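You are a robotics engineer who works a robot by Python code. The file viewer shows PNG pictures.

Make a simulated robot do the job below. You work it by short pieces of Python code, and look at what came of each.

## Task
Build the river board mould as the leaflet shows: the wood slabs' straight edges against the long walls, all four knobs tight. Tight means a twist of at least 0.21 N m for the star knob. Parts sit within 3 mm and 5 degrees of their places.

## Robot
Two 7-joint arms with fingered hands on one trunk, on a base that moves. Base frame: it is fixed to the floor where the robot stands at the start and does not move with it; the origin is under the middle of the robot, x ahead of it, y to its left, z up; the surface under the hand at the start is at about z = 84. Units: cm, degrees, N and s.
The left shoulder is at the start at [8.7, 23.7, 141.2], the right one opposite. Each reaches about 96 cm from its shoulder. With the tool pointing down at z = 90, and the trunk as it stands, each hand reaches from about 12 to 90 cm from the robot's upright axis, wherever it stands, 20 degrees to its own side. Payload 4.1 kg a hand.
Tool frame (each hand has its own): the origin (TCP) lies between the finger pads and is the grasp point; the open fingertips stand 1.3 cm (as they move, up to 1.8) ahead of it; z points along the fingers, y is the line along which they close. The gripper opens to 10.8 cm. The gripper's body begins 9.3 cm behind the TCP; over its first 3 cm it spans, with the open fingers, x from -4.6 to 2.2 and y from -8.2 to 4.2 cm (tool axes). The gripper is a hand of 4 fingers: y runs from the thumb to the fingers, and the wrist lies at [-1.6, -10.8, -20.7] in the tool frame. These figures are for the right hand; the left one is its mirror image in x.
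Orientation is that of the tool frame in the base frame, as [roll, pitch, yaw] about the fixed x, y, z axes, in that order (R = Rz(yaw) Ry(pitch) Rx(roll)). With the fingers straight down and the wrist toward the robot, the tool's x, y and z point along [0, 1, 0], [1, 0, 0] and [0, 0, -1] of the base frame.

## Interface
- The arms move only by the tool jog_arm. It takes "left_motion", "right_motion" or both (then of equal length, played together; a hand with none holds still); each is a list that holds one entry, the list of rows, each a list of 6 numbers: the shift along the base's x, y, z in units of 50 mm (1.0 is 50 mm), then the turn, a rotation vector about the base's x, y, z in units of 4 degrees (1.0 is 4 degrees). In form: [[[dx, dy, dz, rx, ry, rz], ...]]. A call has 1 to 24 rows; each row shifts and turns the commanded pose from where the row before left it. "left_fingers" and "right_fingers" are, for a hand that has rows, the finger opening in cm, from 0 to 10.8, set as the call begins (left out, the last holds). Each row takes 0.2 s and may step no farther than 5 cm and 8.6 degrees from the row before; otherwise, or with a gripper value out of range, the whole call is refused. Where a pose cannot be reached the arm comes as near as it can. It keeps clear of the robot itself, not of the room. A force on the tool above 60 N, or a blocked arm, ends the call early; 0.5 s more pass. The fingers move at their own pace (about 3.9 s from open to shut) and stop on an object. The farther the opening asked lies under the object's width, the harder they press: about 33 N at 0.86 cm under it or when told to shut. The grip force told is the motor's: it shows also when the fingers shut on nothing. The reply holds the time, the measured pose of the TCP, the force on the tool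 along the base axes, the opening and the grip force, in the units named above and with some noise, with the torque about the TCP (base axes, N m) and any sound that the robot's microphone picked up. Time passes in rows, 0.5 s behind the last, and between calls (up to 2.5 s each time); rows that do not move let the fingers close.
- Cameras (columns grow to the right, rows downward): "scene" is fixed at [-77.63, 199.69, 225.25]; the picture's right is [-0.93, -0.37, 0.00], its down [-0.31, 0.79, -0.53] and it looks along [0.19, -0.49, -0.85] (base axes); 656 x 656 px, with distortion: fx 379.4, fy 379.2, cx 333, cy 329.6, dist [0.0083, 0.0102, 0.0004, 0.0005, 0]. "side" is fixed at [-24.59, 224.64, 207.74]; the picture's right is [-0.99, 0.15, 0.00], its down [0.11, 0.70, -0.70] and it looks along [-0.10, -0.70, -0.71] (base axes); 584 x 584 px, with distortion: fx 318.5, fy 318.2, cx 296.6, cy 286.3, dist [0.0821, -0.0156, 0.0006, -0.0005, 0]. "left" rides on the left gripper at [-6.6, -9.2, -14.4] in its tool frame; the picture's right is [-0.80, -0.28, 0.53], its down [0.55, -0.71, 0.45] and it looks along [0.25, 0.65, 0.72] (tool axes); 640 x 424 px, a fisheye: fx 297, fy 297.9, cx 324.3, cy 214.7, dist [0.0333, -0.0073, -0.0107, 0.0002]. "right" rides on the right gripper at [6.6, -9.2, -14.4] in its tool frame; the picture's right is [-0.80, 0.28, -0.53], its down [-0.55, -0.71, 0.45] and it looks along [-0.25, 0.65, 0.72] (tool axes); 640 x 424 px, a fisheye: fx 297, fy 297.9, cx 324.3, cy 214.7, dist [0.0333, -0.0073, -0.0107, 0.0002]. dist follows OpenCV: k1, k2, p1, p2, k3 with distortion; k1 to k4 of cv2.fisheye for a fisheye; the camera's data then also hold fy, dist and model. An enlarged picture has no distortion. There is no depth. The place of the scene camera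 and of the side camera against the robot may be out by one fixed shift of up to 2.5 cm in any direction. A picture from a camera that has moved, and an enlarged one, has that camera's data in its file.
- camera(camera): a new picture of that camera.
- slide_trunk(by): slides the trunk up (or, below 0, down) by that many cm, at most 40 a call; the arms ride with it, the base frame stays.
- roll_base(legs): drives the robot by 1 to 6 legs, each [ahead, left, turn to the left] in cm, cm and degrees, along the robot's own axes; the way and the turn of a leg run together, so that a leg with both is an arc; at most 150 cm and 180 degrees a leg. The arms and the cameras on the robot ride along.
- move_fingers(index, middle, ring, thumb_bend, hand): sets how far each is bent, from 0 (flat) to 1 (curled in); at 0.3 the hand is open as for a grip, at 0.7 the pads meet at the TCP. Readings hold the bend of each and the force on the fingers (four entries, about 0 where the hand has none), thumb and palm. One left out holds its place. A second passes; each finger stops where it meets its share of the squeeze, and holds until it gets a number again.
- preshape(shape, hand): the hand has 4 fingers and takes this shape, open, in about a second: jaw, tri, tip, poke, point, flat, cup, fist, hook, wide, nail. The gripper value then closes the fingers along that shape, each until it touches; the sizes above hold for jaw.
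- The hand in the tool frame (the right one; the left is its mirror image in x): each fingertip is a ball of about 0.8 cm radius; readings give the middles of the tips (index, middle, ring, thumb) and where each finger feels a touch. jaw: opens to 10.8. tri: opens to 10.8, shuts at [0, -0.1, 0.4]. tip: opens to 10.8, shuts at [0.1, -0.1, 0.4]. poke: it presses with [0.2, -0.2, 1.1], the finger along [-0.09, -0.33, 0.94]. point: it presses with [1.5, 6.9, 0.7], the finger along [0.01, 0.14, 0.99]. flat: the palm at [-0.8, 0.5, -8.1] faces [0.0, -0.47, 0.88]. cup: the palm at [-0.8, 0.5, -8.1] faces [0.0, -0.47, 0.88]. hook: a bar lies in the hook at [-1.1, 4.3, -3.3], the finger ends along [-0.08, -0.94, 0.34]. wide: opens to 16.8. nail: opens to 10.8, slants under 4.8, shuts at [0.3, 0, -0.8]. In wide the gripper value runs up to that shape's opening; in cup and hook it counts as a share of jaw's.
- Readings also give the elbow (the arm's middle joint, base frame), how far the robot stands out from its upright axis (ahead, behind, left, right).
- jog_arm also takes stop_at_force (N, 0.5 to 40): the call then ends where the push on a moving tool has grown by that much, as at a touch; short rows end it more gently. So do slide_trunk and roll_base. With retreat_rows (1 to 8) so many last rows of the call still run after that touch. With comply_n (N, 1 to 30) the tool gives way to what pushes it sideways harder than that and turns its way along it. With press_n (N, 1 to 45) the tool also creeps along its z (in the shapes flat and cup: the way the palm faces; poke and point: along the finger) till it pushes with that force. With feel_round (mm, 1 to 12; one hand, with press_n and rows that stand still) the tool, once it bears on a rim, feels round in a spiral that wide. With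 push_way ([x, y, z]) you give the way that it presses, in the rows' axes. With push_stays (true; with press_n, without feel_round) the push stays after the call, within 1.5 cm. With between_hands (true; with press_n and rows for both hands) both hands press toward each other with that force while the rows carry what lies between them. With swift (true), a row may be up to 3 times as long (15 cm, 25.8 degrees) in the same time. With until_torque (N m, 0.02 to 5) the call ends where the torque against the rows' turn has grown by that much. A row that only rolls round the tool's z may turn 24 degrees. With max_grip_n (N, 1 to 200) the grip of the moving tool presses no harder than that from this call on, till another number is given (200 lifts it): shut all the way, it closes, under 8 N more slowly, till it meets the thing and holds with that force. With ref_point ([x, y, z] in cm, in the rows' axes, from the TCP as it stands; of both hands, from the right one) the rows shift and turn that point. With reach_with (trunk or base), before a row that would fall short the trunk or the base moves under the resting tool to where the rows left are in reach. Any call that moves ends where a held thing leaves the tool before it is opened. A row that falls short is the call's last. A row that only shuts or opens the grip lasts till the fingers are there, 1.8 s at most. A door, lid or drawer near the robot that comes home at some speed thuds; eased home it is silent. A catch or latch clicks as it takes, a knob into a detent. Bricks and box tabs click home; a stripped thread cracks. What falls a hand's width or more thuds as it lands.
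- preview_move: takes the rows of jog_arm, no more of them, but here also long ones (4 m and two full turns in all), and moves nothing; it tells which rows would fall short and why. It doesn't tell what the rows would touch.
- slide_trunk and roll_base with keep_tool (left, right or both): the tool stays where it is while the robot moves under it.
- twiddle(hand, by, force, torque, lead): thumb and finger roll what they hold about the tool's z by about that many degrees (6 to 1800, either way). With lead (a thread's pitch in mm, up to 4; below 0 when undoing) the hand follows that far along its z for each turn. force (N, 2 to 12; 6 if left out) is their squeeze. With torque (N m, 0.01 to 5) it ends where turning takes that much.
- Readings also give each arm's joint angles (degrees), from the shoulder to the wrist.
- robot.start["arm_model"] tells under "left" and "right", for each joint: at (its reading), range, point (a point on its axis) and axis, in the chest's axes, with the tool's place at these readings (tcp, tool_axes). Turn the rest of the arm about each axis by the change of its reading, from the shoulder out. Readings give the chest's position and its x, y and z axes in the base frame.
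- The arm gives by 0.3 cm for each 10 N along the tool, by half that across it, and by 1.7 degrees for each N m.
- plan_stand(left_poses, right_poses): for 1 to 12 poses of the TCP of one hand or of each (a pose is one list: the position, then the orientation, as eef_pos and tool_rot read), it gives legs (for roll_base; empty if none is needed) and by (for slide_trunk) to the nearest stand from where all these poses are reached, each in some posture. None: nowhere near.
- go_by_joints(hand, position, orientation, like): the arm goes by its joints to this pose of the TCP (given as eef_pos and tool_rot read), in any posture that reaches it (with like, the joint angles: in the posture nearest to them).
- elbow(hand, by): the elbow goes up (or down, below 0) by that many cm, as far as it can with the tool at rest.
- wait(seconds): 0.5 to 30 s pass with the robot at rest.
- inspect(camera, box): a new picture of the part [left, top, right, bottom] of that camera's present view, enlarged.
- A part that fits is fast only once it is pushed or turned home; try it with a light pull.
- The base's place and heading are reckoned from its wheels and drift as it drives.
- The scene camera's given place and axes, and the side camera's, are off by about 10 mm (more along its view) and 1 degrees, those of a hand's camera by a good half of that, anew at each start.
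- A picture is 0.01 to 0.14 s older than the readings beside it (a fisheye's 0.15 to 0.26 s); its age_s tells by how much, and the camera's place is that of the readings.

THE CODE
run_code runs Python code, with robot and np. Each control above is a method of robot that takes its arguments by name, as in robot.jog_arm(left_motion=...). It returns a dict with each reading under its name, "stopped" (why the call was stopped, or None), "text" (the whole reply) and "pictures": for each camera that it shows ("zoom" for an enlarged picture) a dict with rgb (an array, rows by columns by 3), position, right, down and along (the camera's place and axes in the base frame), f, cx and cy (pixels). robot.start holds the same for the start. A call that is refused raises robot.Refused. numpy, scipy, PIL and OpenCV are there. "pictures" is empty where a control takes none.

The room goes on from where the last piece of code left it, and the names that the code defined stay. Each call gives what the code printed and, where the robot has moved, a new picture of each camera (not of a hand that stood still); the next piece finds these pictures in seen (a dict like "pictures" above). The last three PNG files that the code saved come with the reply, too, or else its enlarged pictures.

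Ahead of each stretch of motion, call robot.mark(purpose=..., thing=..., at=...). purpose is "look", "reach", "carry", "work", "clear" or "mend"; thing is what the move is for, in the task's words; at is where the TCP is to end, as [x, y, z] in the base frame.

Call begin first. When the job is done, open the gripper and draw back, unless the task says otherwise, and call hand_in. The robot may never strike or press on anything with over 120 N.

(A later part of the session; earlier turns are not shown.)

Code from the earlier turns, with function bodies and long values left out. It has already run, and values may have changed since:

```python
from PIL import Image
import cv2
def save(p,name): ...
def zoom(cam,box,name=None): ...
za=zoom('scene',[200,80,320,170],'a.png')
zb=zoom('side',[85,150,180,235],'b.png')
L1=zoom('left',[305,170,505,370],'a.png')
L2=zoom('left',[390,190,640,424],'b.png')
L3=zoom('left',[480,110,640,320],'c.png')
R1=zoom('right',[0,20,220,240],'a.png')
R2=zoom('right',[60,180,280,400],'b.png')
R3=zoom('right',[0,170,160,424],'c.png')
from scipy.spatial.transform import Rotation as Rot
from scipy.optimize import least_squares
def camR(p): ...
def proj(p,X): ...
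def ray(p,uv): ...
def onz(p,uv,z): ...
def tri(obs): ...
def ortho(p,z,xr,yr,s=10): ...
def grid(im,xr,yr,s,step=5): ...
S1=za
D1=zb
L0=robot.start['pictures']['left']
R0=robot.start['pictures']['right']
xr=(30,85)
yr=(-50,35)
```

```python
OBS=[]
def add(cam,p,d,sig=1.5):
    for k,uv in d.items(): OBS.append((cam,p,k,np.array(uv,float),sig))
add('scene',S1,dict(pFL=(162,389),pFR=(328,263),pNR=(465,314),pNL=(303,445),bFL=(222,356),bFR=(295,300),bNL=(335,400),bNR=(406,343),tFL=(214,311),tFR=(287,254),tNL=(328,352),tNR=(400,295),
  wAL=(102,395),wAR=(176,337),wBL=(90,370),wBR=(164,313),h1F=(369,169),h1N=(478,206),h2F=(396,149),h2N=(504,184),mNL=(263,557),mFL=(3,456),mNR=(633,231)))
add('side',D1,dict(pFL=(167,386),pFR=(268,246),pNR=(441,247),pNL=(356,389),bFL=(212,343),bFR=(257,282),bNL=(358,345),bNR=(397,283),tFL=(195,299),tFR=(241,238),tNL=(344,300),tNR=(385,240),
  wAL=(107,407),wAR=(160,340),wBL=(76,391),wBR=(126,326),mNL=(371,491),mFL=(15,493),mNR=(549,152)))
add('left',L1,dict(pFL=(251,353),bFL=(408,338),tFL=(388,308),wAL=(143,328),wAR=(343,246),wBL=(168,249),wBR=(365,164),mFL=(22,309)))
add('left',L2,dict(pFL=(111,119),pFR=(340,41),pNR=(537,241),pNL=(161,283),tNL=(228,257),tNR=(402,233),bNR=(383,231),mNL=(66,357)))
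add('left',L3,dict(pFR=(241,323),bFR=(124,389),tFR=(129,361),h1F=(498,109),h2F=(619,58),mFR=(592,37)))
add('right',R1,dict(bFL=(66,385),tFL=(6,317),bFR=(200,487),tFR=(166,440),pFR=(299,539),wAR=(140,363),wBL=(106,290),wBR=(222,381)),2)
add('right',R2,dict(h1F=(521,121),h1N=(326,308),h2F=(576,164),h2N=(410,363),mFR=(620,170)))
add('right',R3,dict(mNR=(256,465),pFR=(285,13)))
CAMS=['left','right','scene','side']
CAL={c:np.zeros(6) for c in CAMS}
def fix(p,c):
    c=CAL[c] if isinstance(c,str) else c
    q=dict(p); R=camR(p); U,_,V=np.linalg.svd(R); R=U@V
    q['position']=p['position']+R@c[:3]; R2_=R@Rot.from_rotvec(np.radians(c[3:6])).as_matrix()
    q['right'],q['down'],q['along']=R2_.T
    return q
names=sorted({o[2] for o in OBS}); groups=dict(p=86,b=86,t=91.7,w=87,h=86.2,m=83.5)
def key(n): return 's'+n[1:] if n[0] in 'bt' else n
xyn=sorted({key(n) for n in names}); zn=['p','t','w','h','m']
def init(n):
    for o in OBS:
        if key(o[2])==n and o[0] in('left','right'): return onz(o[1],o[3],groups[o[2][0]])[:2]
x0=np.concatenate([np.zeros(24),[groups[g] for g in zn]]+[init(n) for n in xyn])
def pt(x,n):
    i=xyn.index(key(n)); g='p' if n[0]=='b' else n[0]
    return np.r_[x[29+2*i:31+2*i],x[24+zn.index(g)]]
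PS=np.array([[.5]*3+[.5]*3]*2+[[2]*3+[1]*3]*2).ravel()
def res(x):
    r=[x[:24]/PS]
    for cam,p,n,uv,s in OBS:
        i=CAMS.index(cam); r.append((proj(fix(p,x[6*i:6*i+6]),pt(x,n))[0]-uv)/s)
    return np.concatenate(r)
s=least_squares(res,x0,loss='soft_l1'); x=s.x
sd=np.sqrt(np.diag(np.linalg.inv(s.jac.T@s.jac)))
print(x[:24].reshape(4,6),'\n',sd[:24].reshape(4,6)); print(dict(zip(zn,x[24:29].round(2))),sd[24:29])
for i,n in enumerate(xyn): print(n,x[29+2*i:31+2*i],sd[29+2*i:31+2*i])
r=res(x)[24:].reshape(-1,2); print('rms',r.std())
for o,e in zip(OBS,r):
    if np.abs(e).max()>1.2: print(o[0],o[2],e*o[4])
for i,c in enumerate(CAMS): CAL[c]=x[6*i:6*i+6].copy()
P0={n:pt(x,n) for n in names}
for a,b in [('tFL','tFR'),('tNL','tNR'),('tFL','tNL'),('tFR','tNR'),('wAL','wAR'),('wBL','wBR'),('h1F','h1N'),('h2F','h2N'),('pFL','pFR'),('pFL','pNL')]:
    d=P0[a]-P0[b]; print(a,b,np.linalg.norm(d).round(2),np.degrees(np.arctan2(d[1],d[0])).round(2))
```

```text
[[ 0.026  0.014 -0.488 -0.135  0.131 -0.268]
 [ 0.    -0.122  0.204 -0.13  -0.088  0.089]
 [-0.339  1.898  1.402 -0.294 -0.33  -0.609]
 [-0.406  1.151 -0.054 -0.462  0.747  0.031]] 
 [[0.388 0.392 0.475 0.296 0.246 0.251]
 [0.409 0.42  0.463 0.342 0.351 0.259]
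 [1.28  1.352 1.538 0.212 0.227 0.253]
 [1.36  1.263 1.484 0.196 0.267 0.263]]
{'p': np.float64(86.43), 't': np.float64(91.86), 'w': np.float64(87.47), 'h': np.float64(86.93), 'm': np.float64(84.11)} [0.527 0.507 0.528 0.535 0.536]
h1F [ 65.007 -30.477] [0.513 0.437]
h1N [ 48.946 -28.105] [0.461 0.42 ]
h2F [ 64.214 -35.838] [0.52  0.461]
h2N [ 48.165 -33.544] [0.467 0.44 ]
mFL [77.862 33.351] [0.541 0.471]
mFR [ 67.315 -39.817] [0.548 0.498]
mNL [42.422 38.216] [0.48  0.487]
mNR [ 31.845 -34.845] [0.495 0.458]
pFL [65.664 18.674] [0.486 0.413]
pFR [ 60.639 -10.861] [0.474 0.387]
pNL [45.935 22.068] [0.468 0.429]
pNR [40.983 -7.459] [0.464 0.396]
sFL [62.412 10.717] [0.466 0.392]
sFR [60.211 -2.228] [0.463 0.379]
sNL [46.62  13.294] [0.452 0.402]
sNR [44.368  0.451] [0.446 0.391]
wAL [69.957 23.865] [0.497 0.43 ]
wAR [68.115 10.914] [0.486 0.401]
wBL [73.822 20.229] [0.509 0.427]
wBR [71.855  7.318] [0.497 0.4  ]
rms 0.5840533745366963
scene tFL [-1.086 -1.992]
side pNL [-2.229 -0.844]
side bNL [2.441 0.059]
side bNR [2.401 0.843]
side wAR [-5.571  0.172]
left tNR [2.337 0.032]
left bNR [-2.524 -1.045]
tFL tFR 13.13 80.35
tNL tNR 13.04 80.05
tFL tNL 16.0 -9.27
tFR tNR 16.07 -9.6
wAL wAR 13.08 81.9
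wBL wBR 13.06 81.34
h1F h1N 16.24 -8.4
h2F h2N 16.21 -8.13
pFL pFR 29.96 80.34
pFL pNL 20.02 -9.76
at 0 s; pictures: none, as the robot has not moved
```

```python
def view(cam): return robot.camera(camera=cam)['pictures'][cam]
def look(cam,X,r=None,px=None,p0=None,name=None):
    p0=p0 or view(cam); q=fix(p0,cam); X=np.array(X,float); uv=proj(q,X)[0]
    h=px/2 if px else max(8,r*p0['f']/np.linalg.norm(X-q['position']))
    H,W=p0['rgb'].shape[:2]
    b=[max(0,uv[0]-h),max(0,uv[1]-h),min(W,uv[0]+h),min(H,uv[1]+h)]
    if b[2]-b[0]<8 or b[3]-b[1]<8: return None
    p=zoom(cam,np.round(b),name); p['cam']=cam
    return p
def tiles(cam,box,n=70):
    T=[]
    for u in np.linspace(box[0],box[2]-n,int(np.ceil((box[2]-box[0]-n)/n))+1):
        for v in np.linspace(box[1],box[3]-n,int(np.ceil((box[3]-box[1]-n)/n))+1):
            try:
                p=zoom(cam,[u,v,u+n,v+n]); p['cam']=cam; T.append(p)
            except robot.Refused as e: print(e)
    return T
def sample(T,P,raw=False):
    out=np.zeros((len(P),3),'float32'); best=np.full(len(P),-1.)
    for p in T:
        q=p if raw else fix(p,p['cam']); uv=proj(q,P); H,W=p['rgb'].shape[:2]
        m=np.minimum(np.minimum(uv[:,0],W-1-uv[:,0]),np.minimum(uv[:,1],H-1-uv[:,1]))
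        sc=np.where(m>1,p['f']*(1+m/2000),-2); k=sc>best
        if k.any():
            from scipy.ndimage import map_coordinates
            im=np.asarray(p['rgb']).astype('float32')
            out[k]=np.stack([map_coordinates(im[...,c],[uv[k,1],uv[k,0]],order=1) for c in range(3)],1); best[k]=sc[k]
    return out
def top(T,c,z,hx,hy,s=30,yaw=-9.7,step=1,gam=0.7,gr=True):
    # picture up = +u (about base x), left = +v (about base y); labels are offsets from c
    a=np.radians(yaw); U=np.array([np.cos(a),np.sin(a),0]); V=np.array([-np.sin(a),np.cos(a),0])
    us=hx-np.arange(int(2*hx*s)+1)/s; vs=hy-np.arange(int(2*hy*s)+1)/s
    VV,UU=np.meshgrid(vs,us); P=np.r_[c[:2],z]+UU.reshape(-1,1)*U+VV.reshape(-1,1)*V
    im=(255*(sample(T,P)/255)**gam).reshape(UU.shape+(3,)).astype('uint8').copy()
    if gr:
        for u in np.arange(-np.floor(hx/step)*step,hx+1e-6,step):
            r=int(round((hx-u)*s))
            cv2.putText(im,'%g'%u,(0,r+4),0,0.35,(255,255,0))
            for v in np.arange(-np.floor(hy/step)*step,hy+1e-6,step):
                cc=int(round((hy-v)*s)); im[max(r-1,0):r+2,cc:cc+1]=(255,40,40); im[r:r+1,max(cc-1,0):cc+2]=(255,40,40)
        for v in np.arange(-np.floor(hy/step)*step,hy+1e-6,step):
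            cv2.putText(im,'%g'%v,(int(round((hy-v)*s))-6,10),0,0.35,(255,255,0))
    return im
def put(im,name): Image.fromarray(im).save(name)
TL=tiles('left',[305,130,640,424],85)
TR=tiles('right',[0,30,270,424],90)
PC=np.mean([P0[n] for n in('pFL','pFR','pNL','pNR')],0); print(PC)
put(top(TL,[70,15],87.47,7,19,36),'a.png')
put(top(TL,PC,86.43,12,18,30),'b.png')
put(top(TR,[51,-23],86.9,20,17,26),'c.png')
```

```text
[53.305  5.605 86.426]
at 0 s; pictures: a.png, b.png, c.png
```

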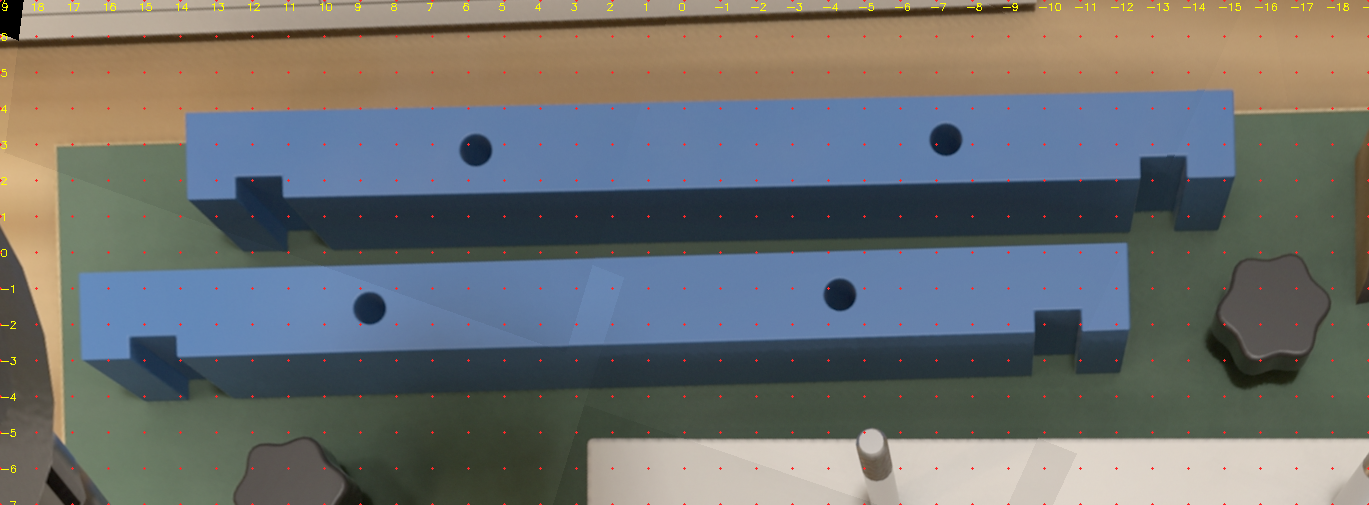

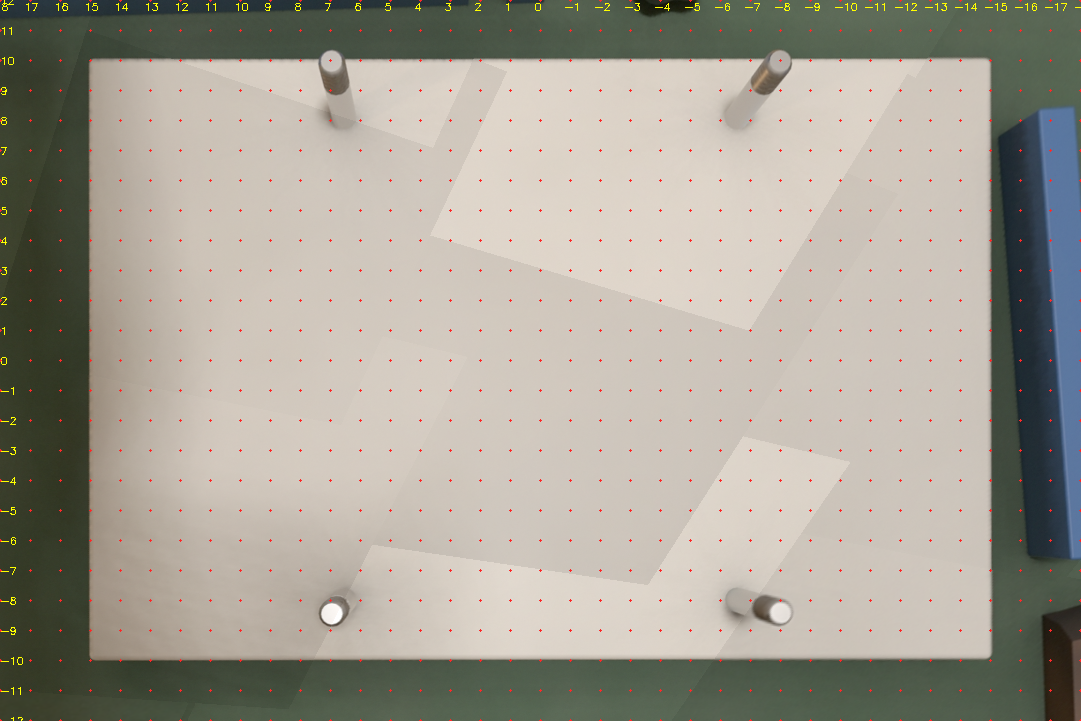

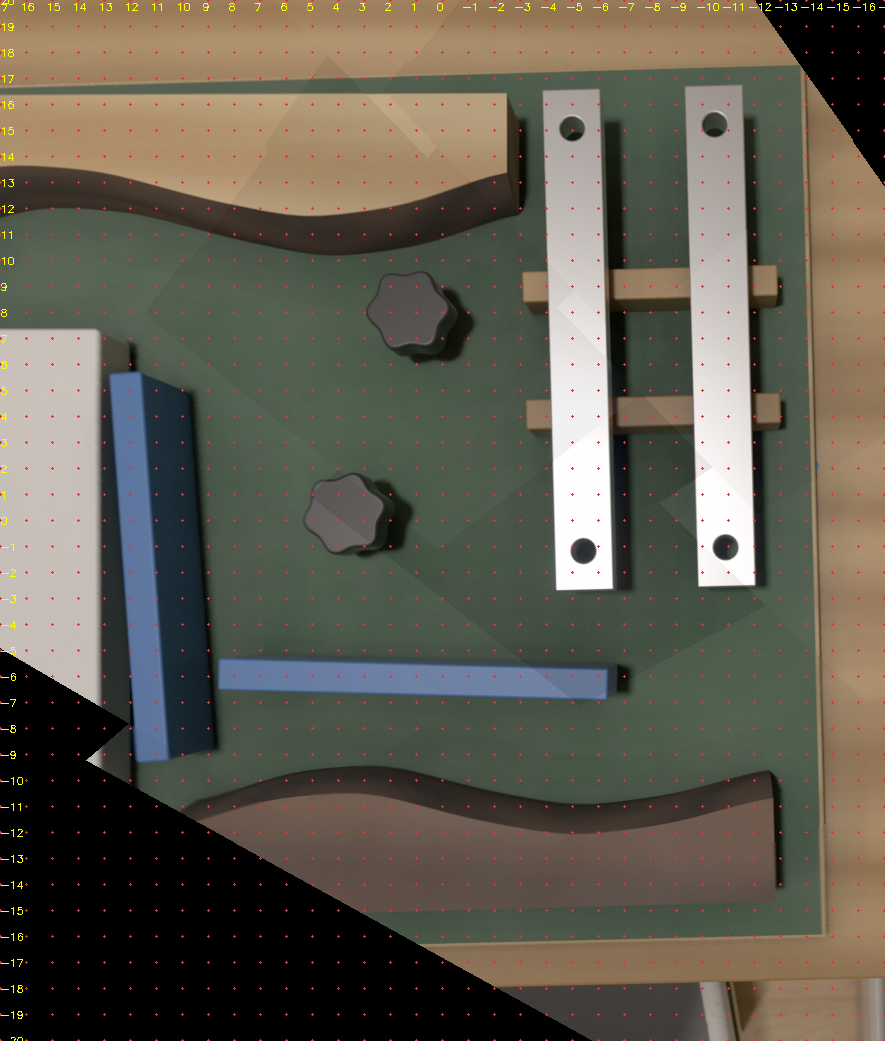

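```python
ST=dict(robot.start)
def pose(h,r=None):
    r=r or ST
    return np.array(r[h+'_eef_pos'],float),Rot.from_euler('xyz',r[h+'_tool_rot'],degrees=True).as_matrix()
def tips(h,r=None):
    r=r or ST; t,R=pose(h,r); return t+np.array(r[h+'_fingertips'])@R.T
def poly(im,q,P,col=(0,255,0),closed=False):
    uv=proj(q,P)
    if np.abs(uv).max()<2e4: cv2.polylines(im,[np.round(uv*16).astype('int32')],closed,col,1,cv2.LINE_AA,4)
def ball(im,q,C,r,col=(0,255,0)):
    d=C-q['position']; D=np.linalg.norm(d); d/=D; a=np.cross(d,[0.1,0.2,1]); a/=np.linalg.norm(a); b=np.cross(d,a)
    t=np.linspace(0,2*np.pi,40)[:,None]; poly(im,q,C+r*D/np.sqrt(D*D-r*r)*(np.cos(t)*a+np.sin(t)*b),col)
def bright(p,g=0.65): return (255*(np.asarray(p['rgb'])/255.)**g).astype('uint8').copy()
def showtips(cam,h,idx,r):
    T=tips(h); p=look(cam,T[idx].mean(0),r); im=bright(p); q=fix(p,cam)
    for C in T: ball(im,q,C,0.8)
    return cv2.resize(im,(640,640)),p
rr=robot.camera(camera='left'); print(rr.keys()); print(rr['text'])
a,FL1=showtips('left','left',[0,1,2],3.5); b,FL2=showtips('left','left',[3],2.5); put(np.hstack([a,b]),'a.png')
a,FR1=showtips('right','right',[0,1,2],3.5); b,FR2=showtips('right','right',[3],2.5); put(np.hstack([a,b]),'b.png')
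a,_=showtips('side','right',[0,1,2,3,3,3],14); b,_=showtips('scene','right',[0,1,2,3,3,3],14); put(np.hstack([a,b]),'c.png')
```

```text
dict_keys(['stopped', 'text', 'taken', 'pictures'])
taken
at 0 s; pictures: a.png, b.png, c.png
```

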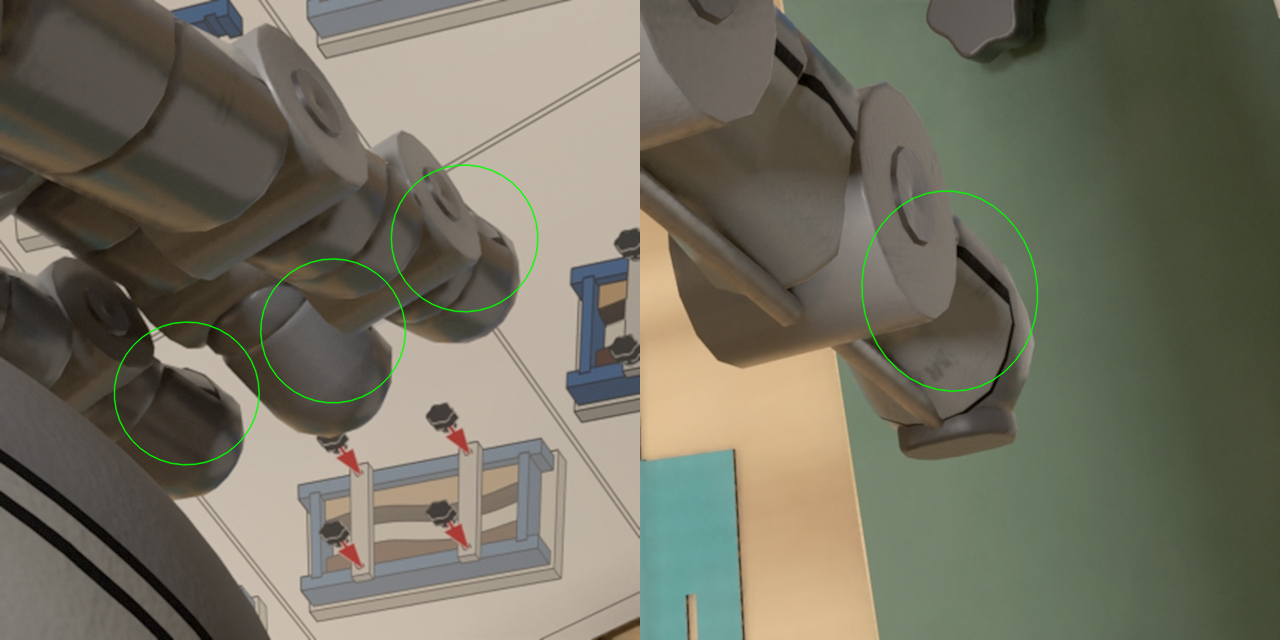

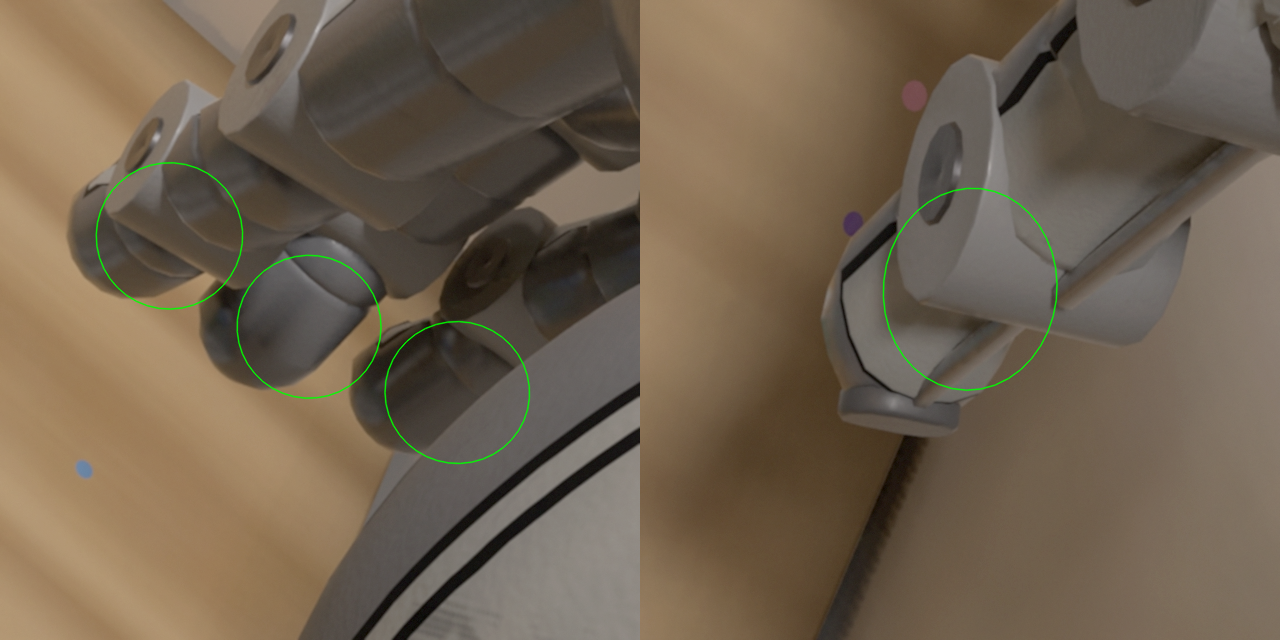

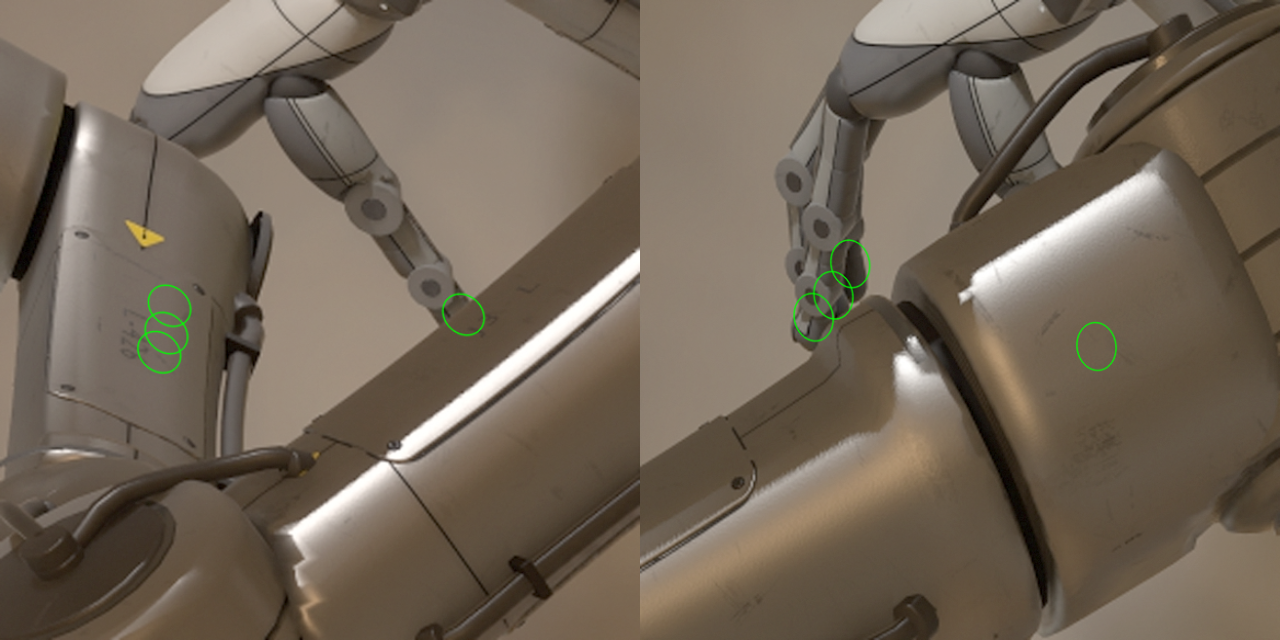

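```python
def Rz(a): return Rot.from_euler('z',a,degrees=True).as_matrix()
def Rd(yaw): return Rot.from_euler('xyz',[180,0,yaw],degrees=True).as_matrix()
def Rv(v): return Rot.from_rotvec(np.radians(v)).as_matrix()
def rv(R): return np.degrees(Rot.from_matrix(R).as_rotvec())
def plan(start,wps,v=3.5,w=7.5,n=None,smooth=0.12):
    # flowing rows through waypoints (pos,R); rounded corners, eased ends
    pts=[start]+[(np.array(p,float),R) for p,R in wps]
    L=[max(np.linalg.norm(b[0]-a[0])/v,np.linalg.norm(rv(b[1]@a[1].T))/w,1e-4) for a,b in zip(pts,pts[1:])]
    c=np.r_[0,np.cumsum(L)]; T=c[-1]
    n=n or int(np.ceil(T+(1.3 if T>1 else 0)))
    wt=np.ones(n)
    if n>=5: wt[[0,-1]]=0.5; wt[[1,-2]]=0.85
    elif n>=3: wt[[0,-1]]=0.6
    ss=np.r_[0,np.cumsum(wt)]/wt.sum()*T
    def at(s):
        s=min(max(s,0),T); i=min(np.searchsorted(c,s,side='right')-1,len(L)-1); f=(s-c[i])/L[i]; a,b=pts[i],pts[i+1]
        return a[0]+f*(b[0]-a[0]),Rv(f*rv(b[1]@a[1].T))@a[1]
    P=[]
    for s in ss:
        hw=min(0.6,smooth*T,s,T-s)
        P.append((np.mean([at(s+k*hw)[0] for k in np.linspace(-1,1,7)],0),at(s)[1]))
    return [[float(k) for k in np.r_[(b[0]-a[0])/5,rv(b[1]@a[1].T)/4]] for a,b in zip(P,P[1:])]
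Z=[0.]*6
def upd(r,hs=('left','right'),quiet=False):
    ST.update({k:v for k,v in r.items()})
    if not quiet:
        print('t',r.get('t'),'stopped:',r['stopped'])
        for h in hs:
            print(' ',h,ST[h+'_eef_pos'],ST[h+'_tool_rot'],'F',ST[h+'_contact_force'],'T',ST[h+'_wrist_torque'],'open',ST[h+'_opening'],'grip',ST[h+'_grasp_force'],'ff',ST[h+'_finger forces'])
        known=('t:','left_','right_','trunk travel','robot x','stands out','chest')
        for l in r['text'].split('\n'):
            if not l.startswith(known) or 'touch' in l or 'mean' in l: print('  >',l)
    return r
def jog(quiet=False,**k):
    hs=[h for h in('left','right') if h in k]
    a={(kk+'_motion' if kk in hs else kk):([v] if kk in hs else v) for kk,v in k.items() if v is not None}
    return upd(robot.jog_arm(**a),hs,quiet)
def go(h,wps,f=None,v=3.5,w=7.5,n=None,still=0,quiet=False,**k):
    rows=plan(pose(h),wps,v,w,n)+[Z]*still
    while rows:
        m=len(rows) if len(rows)<=24 else int(np.ceil(len(rows)/np.ceil(len(rows)/24)))
        r=jog(quiet=quiet or m<len(rows),**{h:rows[:m],h+'_fingers':f},**k); rows=rows[m:]
        if r['stopped']:
            if rows or quiet: upd(r,[h])
            break
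    return r
def prev(h,wps,start=None):
    pts=[start or pose(h)]+[(np.array(p,float),R) for p,R in wps]
    rows=[[float(k) for k in np.r_[(b[0]-a[0])/5,rv(b[1]@a[1].T)/4]] for a,b in zip(pts,pts[1:])]
    r=robot.preview_move(**{h+'_motion':[rows]}); print(r['text']); return r
for sgn in(1,-1):
    print('turn',sgn)
    r=prev('left',[([72.8,13.8,96],Rd(81.5)),([72.8,13.8,86.5],Rd(81.5)),([72.8,13.8,97],Rd(81.5))]+[([72.8-27.3*min(1,k/4),13.8-7*k/6,97],Rd(81.5+sgn*30*k)) for k in range(1,7)]+[([45.5,6.8,88.5],Rd(261.5))])
print(r.keys())
r=prev('right',[([53,-22,102],Rd(175)),([51.5,-11,87],Rd(175)),([51.5,-11,97],Rd(175)),([55.4,18,97],Rd(170)),([55.4,18,89],Rd(170))])
```

```text
turn 1
left hand would fall short: row 6, 7, 8, 9, 10 (row 6: joint 6, 7 at its end (1 is at the shoulder); short by 0.7 cm and 3.0 degrees; another posture of the arm reaches the last pose; with reach_with the robot looks for a place from which the rows are in reach)
left fingertips at the last pose, as now bent (base frame): [[39.5, 8.6, 88.1], [39.2, 6.7, 88.1], [38.9, 5.0, 88.5], [51.3, 5.2, 88.3]]
turn -1
every row is in reach
left fingertips at the last pose, as now bent (base frame): [[39.5, 8.6, 88.1], [39.2, 6.7, 88.1], [38.9, 5.0, 88.5], [51.3, 5.2, 88.3]]
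dict_keys(['stopped', 'text', 'every row is in reach', 'left fingertips at the last pose, as now bent (base frame)', 'pictures'])
every row is in reach
right fingertips at the last pose, as now bent (base frame): [[55.3, 24.3, 88.7], [57.2, 24.1, 88.7], [59.0, 23.8, 89.1], [54.8, 12.0, 88.9]]
at 0 s; pictures: scene, side
```

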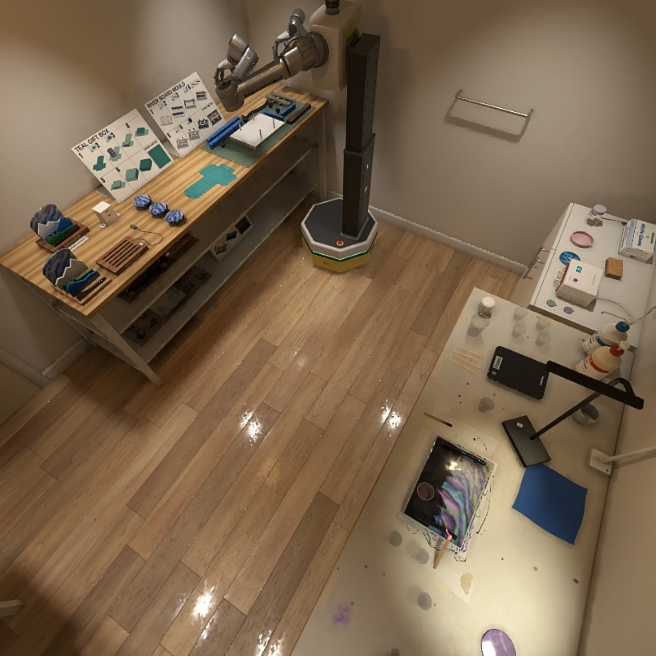

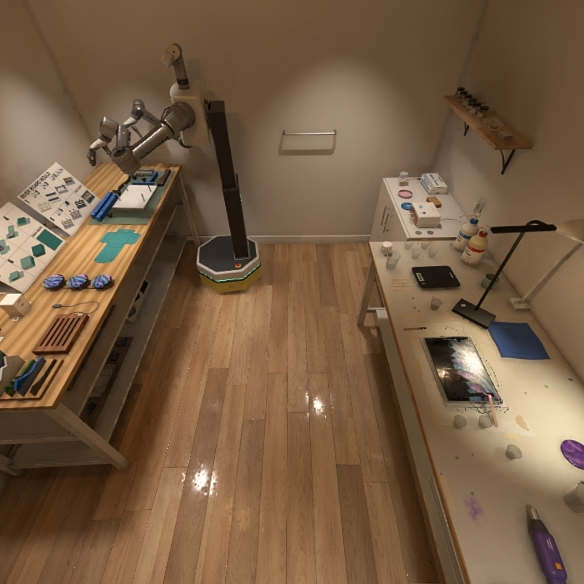

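```python
TS0=tiles('scene',[195,80,325,175],70); TD0=tiles('side',[82,160,182,236],60)
STA=[dict(cam='left',T=TL,pose=pose('left'),tag='start'),dict(cam='right',T=TR,pose=pose('right'),tag='start'),dict(cam='scene',T=TS0,tag='start'),dict(cam='side',T=TD0,tag='start')]
WA=(P0['wAL']+P0['wAR'])/2
robot.mark(purpose='reach',thing='first long wall',at=[float(WA[0]),float(WA[1]),87.2])
lr=plan(pose('left'),[([WA[0],WA[1],92.5],Rd(81.9))],n=14)
rr=plan(pose('right'),[([55,-22,100],Rd(174))],n=14)
r=jog(left=lr,right=rr,left_fingers=2.9,right_fingers=2.0)
print(r['text'])
```

```text
t 3.3 stopped: stopped in row 11 (right hand): the arm was blocked (forearm on something outside); the commanded pose is now the measured one
  left [65.34, 17.2, 100.97] [-179.6, 0.0, 85.0] F [-0.4, 0.1, 0.2] T [-0.02, 0.01, -0.02] open 3.03 grip 0.0 ff [0.0, 0.0, 0.1, 0.1, 0.0, 0.1]
  right [55.14, -27.38, 102.66] [-179.9, -0.2, 145.6] F [0.3, 0.9, 0.0] T [-0.01, -0.01, -0.02] open 1.94 grip 0.0 ff [0.0, 0.0, 0.0, 0.1, 0.0, 0.0]
  > left joints allow a turn about the tool's z of: [220.0, -110.0]
  > right joints allow a turn about the tool's z of: [120.0, -190.0]
  > the right forearm leant on something, up to 59 N
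  > hardest press of base, trunk or arm so far: 54 N
  > stops so far: 1
  > stopped in row 11 (right hand): the arm was blocked (forearm on something outside); the commanded pose is now the measured one
t: 3.3
left_eef_pos: [65.34, 17.2, 100.97]
left_tool_rot: [-179.6, 0.0, 85.0]
left_contact_force: [-0.4, 0.1, 0.2]
left_wrist_torque: [-0.02, 0.01, -0.02]
left_opening: 3.03
left_grasp_force: 0.0
left_shape: jaw
left_bend: [0.59, 0.59, 0.59, 0.59]
left_finger forces: [0.0, 0.0, 0.1, 0.1, 0.0, 0.1]
left_fingertips: [[-0.84, 2.23, 0.51], [0.98, 2.21, 0.44], [2.68, 2.29, -0.01], [0.15, -2.32, 0.29]]
left_joint angles: [45.3, 47.7, -66.0, 108.5, 25.4, -68.0, 70.8]
left_elbow: [33.96, 46.57, 124.0]
right_eef_pos: [55.14, -27.38, 102.66]
right_tool_rot: [-179.9, -0.2, 145.6]
right_contact_force: [0.3, 0.9, 0.0]
right_wrist_torque: [-0.01, -0.01, -0.02]
right_opening: 1.94
right_grasp_force: 0.0
right_shape: jaw
right_bend: [0.63, 0.62, 0.63, 0.63]
right_finger forces: [0.0, 0.0, 0.0, 0.1, 0.0, 0.0]
right_fingertips: [[0.9, 1.71, 0.41], [-1.02, 1.81, 0.37], [-2.66, 1.77, 0.03], [-0.1, -1.89, 0.33]]
right_joint angles: [13.5, 25.8, -0.8, 117.6, 53.7, -94.9, -28.2]
right_elbow: [19.54, -39.92, 107.7]
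left joints allow a turn about the tool's z of: [220.0, -110.0]
right joints allow a turn about the tool's z of: [120.0, -190.0]
the right forearm leant on something, up to 59 N
trunk travel left (down, up): [-91.2, 2.8]
robot x, y, heading: [-0.06, -0.26, 0.1]
stands out: [71.8, 28.9, 54.1, 47.2]
chest position: [0.64, 0.2, 140.65]
chest axes: [[1.0, 0.0012, -0.0038], [-0.0012, 1.0, -0.0014], [0.0038, 0.0014, 1.0]]
hardest press of base, trunk or arm so far: 54 N
stops so far: 1
stopped in row 11 (right hand): the arm was blocked (forearm on something outside); the commanded pose is now the measured one
at 3 s; hardest press of base, trunk or arm so far: 54 N; pictures: scene, right, left, side, 076_zoom.png, 077_zoom.png, 078_zoom.png
```

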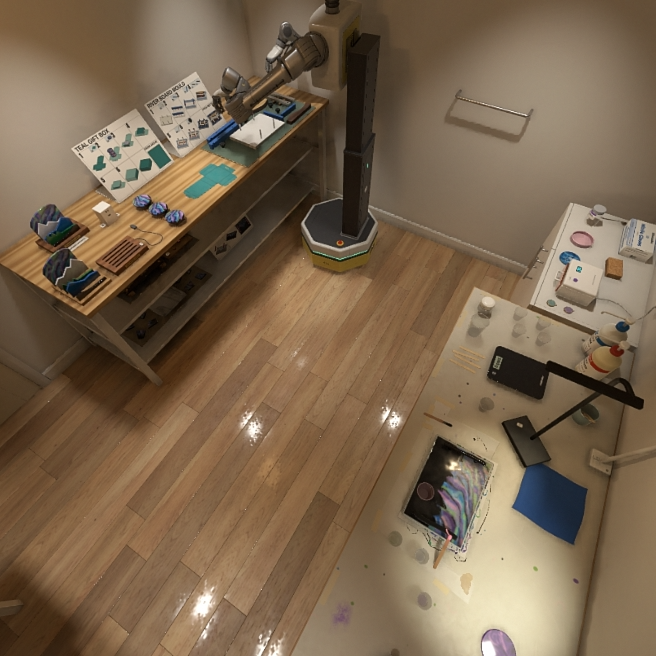

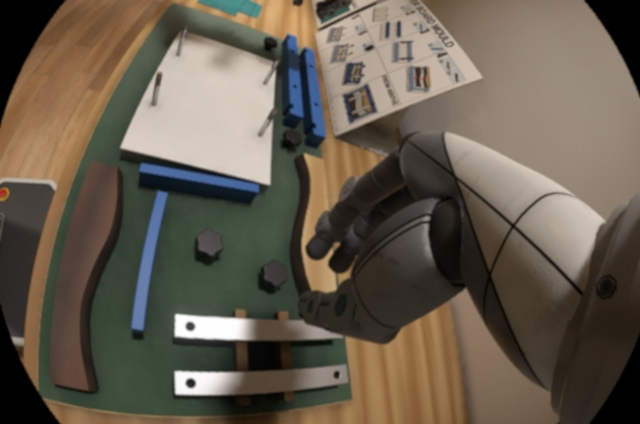

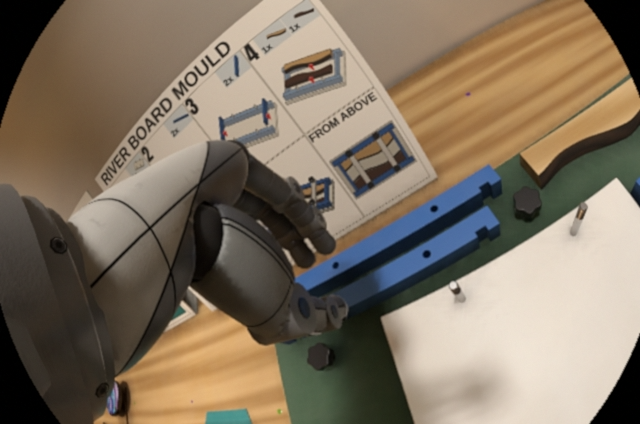

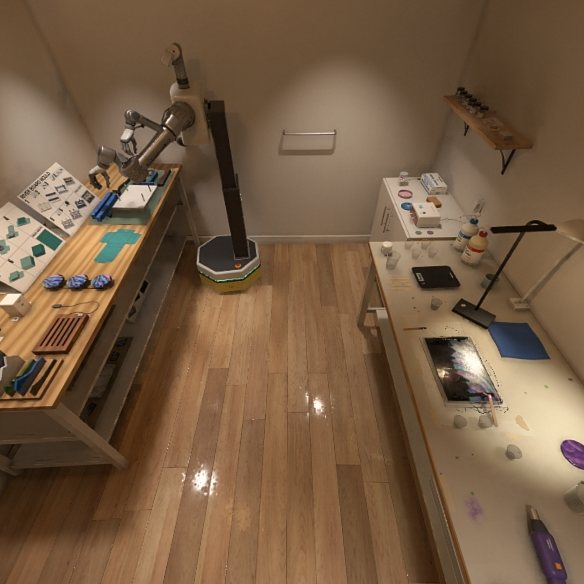

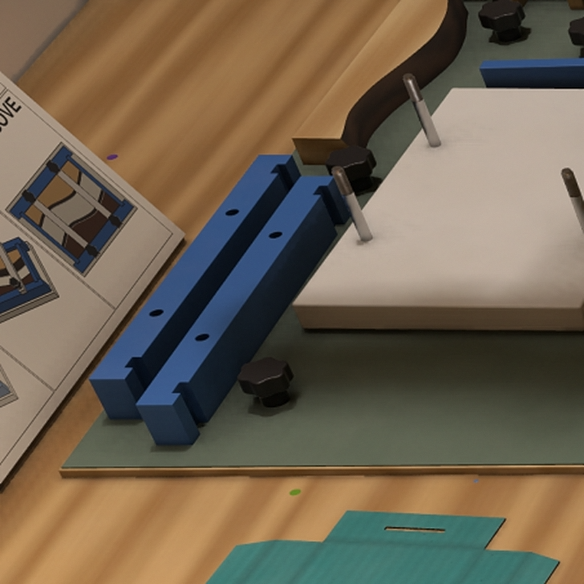

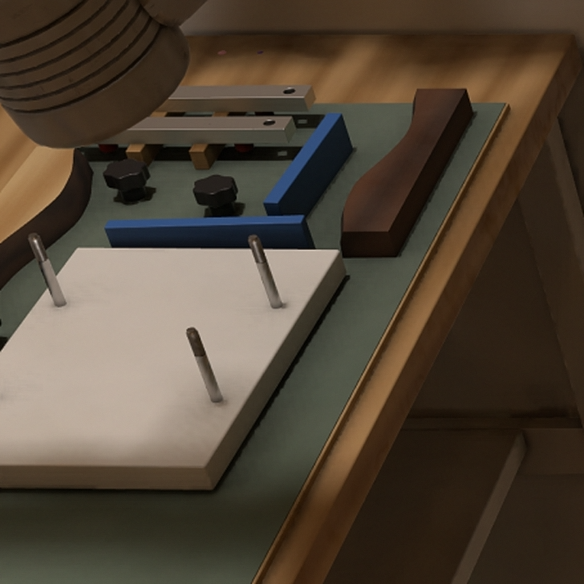

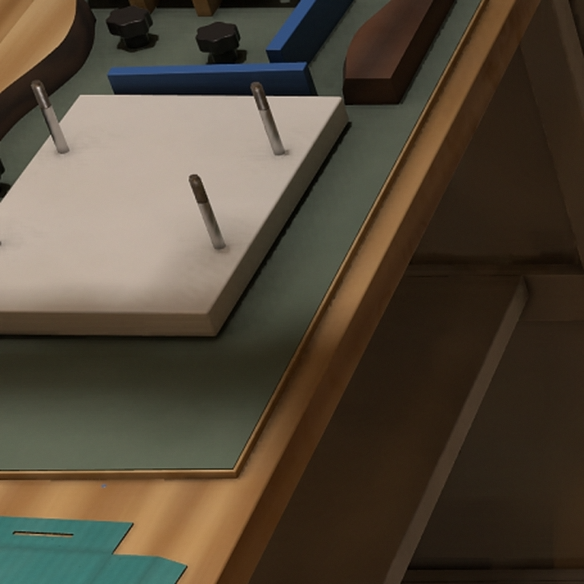

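```python
def undist_ray(p,uv):
    K=np.array([[p['f'],0,p['cx']],[0,p['fy'],p['cy']],[0,0,1]]); n=cv2.undistortPoints(np.array([[uv]],float),K,np.array(p['dist']))[0,0]
    d=camR(p)@np.r_[n,1]; return d/np.linalg.norm(d)
sc=fix(seen['scene'],'scene'); sd_=fix(seen['side'],'side')
for p,uvs in((sc,[(380,219),(450,246),(520,273)]),(sd_,[(270,243),(320,242),(368,241)])):
    for uv in uvs:
        d=undist_ray(p,uv); print(p['position']-d*p['position'][2]/d[2])
q=fix(R3,'right'); print('table end',onz(q,(401,582),83.7),onz(q,(550,250),83.7))
AM=robot.start['arm_model']
def fk(h,q,r=None):
    r=r or ST; m=AM[h]; R=np.eye(3); t=np.zeros(3); pts=[]; ax=[]
    for i in range(7):
        p=R@np.array(m['point'][i])+t; a=R@np.array(m['axis'][i]); pts.append(p); ax.append(a)
        Q=Rv(a/np.linalg.norm(a)*(q[i]-m['at'][i])); R=Q@R; t=Q@(t-p)+p
    C=np.array(r['chest axes']).T; c=np.array(r['chest position'])
    return (np.array(pts)@C.T+c),C@(R@np.array(m['tcp'])+t)+c,C@R@np.array(m['tool_axes']).T,np.array(ax)@C.T
print(fk('right',ST['right_joint angles'])[:2]); print(fk('right',robot.start['right_joint angles'],robot.start)[:2])
a=zoom('side',[100,60,230,190],'a.png'); b=zoom('scene',[240,0,370,130],'b.png'); c=zoom('side',[150,180,290,320],'c.png')
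```

```text
[-20.614 -41.774   0.   ]
[-82.021 -33.778   0.   ]
[-137.322  -26.452    0.   ]
[-40.472 -39.627   0.   ]
[-92.417 -33.607   0.   ]
[-142.55   -27.605    0.   ]
table end [ 27.878 -48.472  83.7  ] [ 51.017 -52.758  83.7  ]
(array([[  7.17 , -16.332, 140.708],
       [  7.693, -23.675, 140.769],
       [ 10.34 , -28.587, 130.736],
       [ 19.605, -39.812, 108.005],
       [ 29.651, -38.005, 112.181],
       [ 49.958, -37.167, 123.711],
       [ 51.822, -34.426, 119.322]]), array([ 54.707, -27.295, 103.02 ]))
(array([[  7.01 , -16.5  , 140.424],
       [  7.42 , -23.85 , 140.451],
       [  9.532, -28.42 , 130.133],
       [ 17.546, -39.288, 106.762],
       [ 27.085, -38.493, 112.239],
       [ 43.542, -40.822, 128.663],
       [ 46.865, -40.825, 124.28 ]]), array([ 54.409, -39.226, 107.988]))
at 3 s; hardest press of base, trunk or arm so far: 54 N; pictures: a.png, b.png, c.png
```

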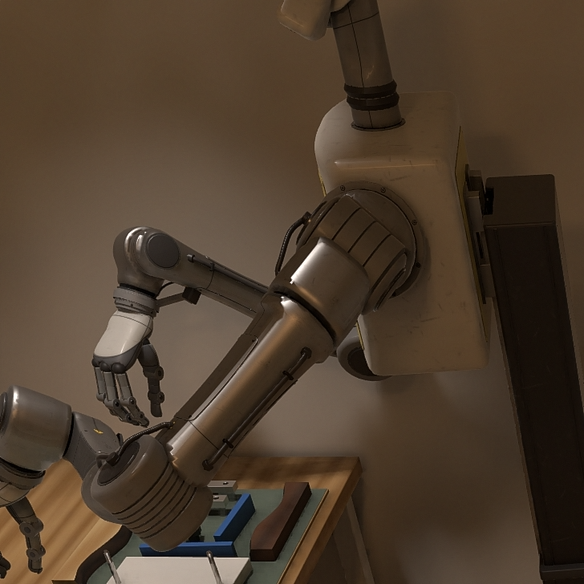

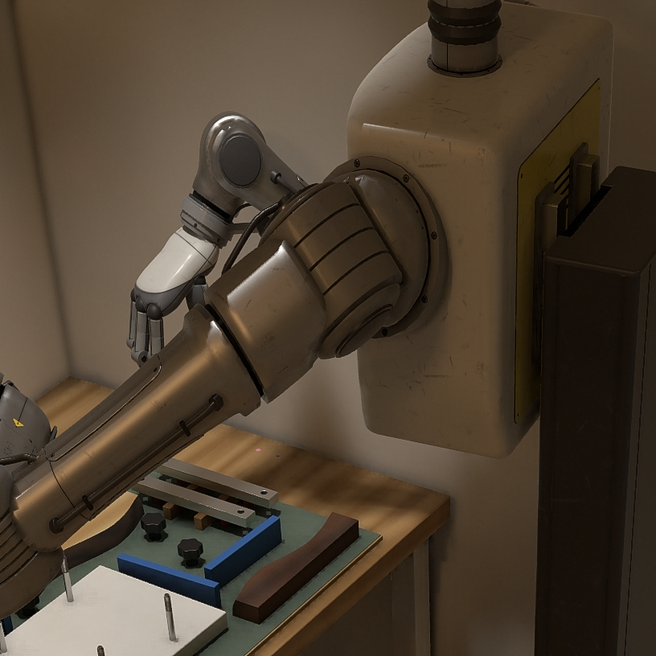

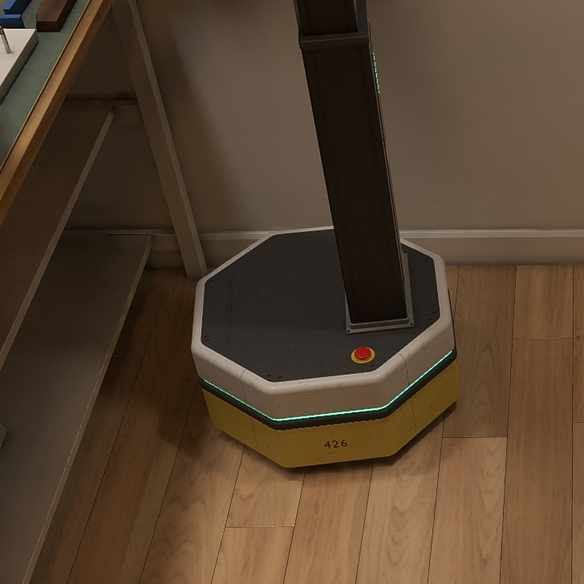

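```python
def station(cam,box,n,tag):
    s=dict(cam=cam,T=tiles(cam,box,n),tag=tag,ep=EP)
    if cam in('left','right'): s['pose']=pose(cam)
    s['st']=dict(ST); STA.append(s); return s
for s in STA: s['ep']=0
EP=1
sL1=station('left',[265,80,640,424],95,'m1'); sR1=station('right',[35,0,360,424],90,'m1')
def rel(p,yaw,B=(2.9,19.8,-8.2)):
    q=Rz(-B[2])@(np.array(p,float)-[B[0],B[1],0]); return (q,Rd(yaw-B[2]))
prev('left',[rel([69,17.4,87],82),rel([61.3,4.2,96],80),rel([72.8,13.8,86.5],81.5),rel([72.8,13.8,97],81.5)]+[rel([72.8-27.3*min(1,k/4),13.8-7*k/6,97],81.5-30*k) for k in range(1,7)]+[rel([45.5,6.8,88.5],-99.7)])
prev('right',[rel([52,-11,97],174),rel([52,-11,87],174),rel([55.4,18,97],170),rel([55.4,18,89],170),rel([45,-21,97],80),rel([45,-21,87],80),rel([38,-22,86],80),rel([49,6,89],80),rel([67,-16,86],80),rel([57,5,89],80),rel([56,-34.7,97],-8),rel([56,-34.7,86.5],-8),rel([52.3,-1,96],-10),rel([54.5,12,96],-10)])
```

```text
every row is in reach
left fingertips at the last pose, as now bent (base frame): [[41.6, -6.0, 88.3], [41.6, -7.8, 88.3], [41.4, -9.5, 88.7], [46.1, -7.1, 88.4]]
right hand would fall short: row 13, 14 (row 13: the arm would meet the robot's body; short by 8.5 cm and 0.0 degrees; the last pose is in reach with the trunk moved by -10.0 cm; with reach_with the robot looks for a place from which the rows are in reach)
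right fingertips at the last pose, as now bent (base frame): [[52.8, -2.2, 95.7], [50.9, -2.2, 95.7], [49.2, -2.2, 96.1], [51.9, 1.4, 95.8]]
at 3 s; hardest press of base, trunk or arm so far: 54 N; pictures: scene, side, 117_zoom.png, 118_zoom.png, 119_zoom.png
```

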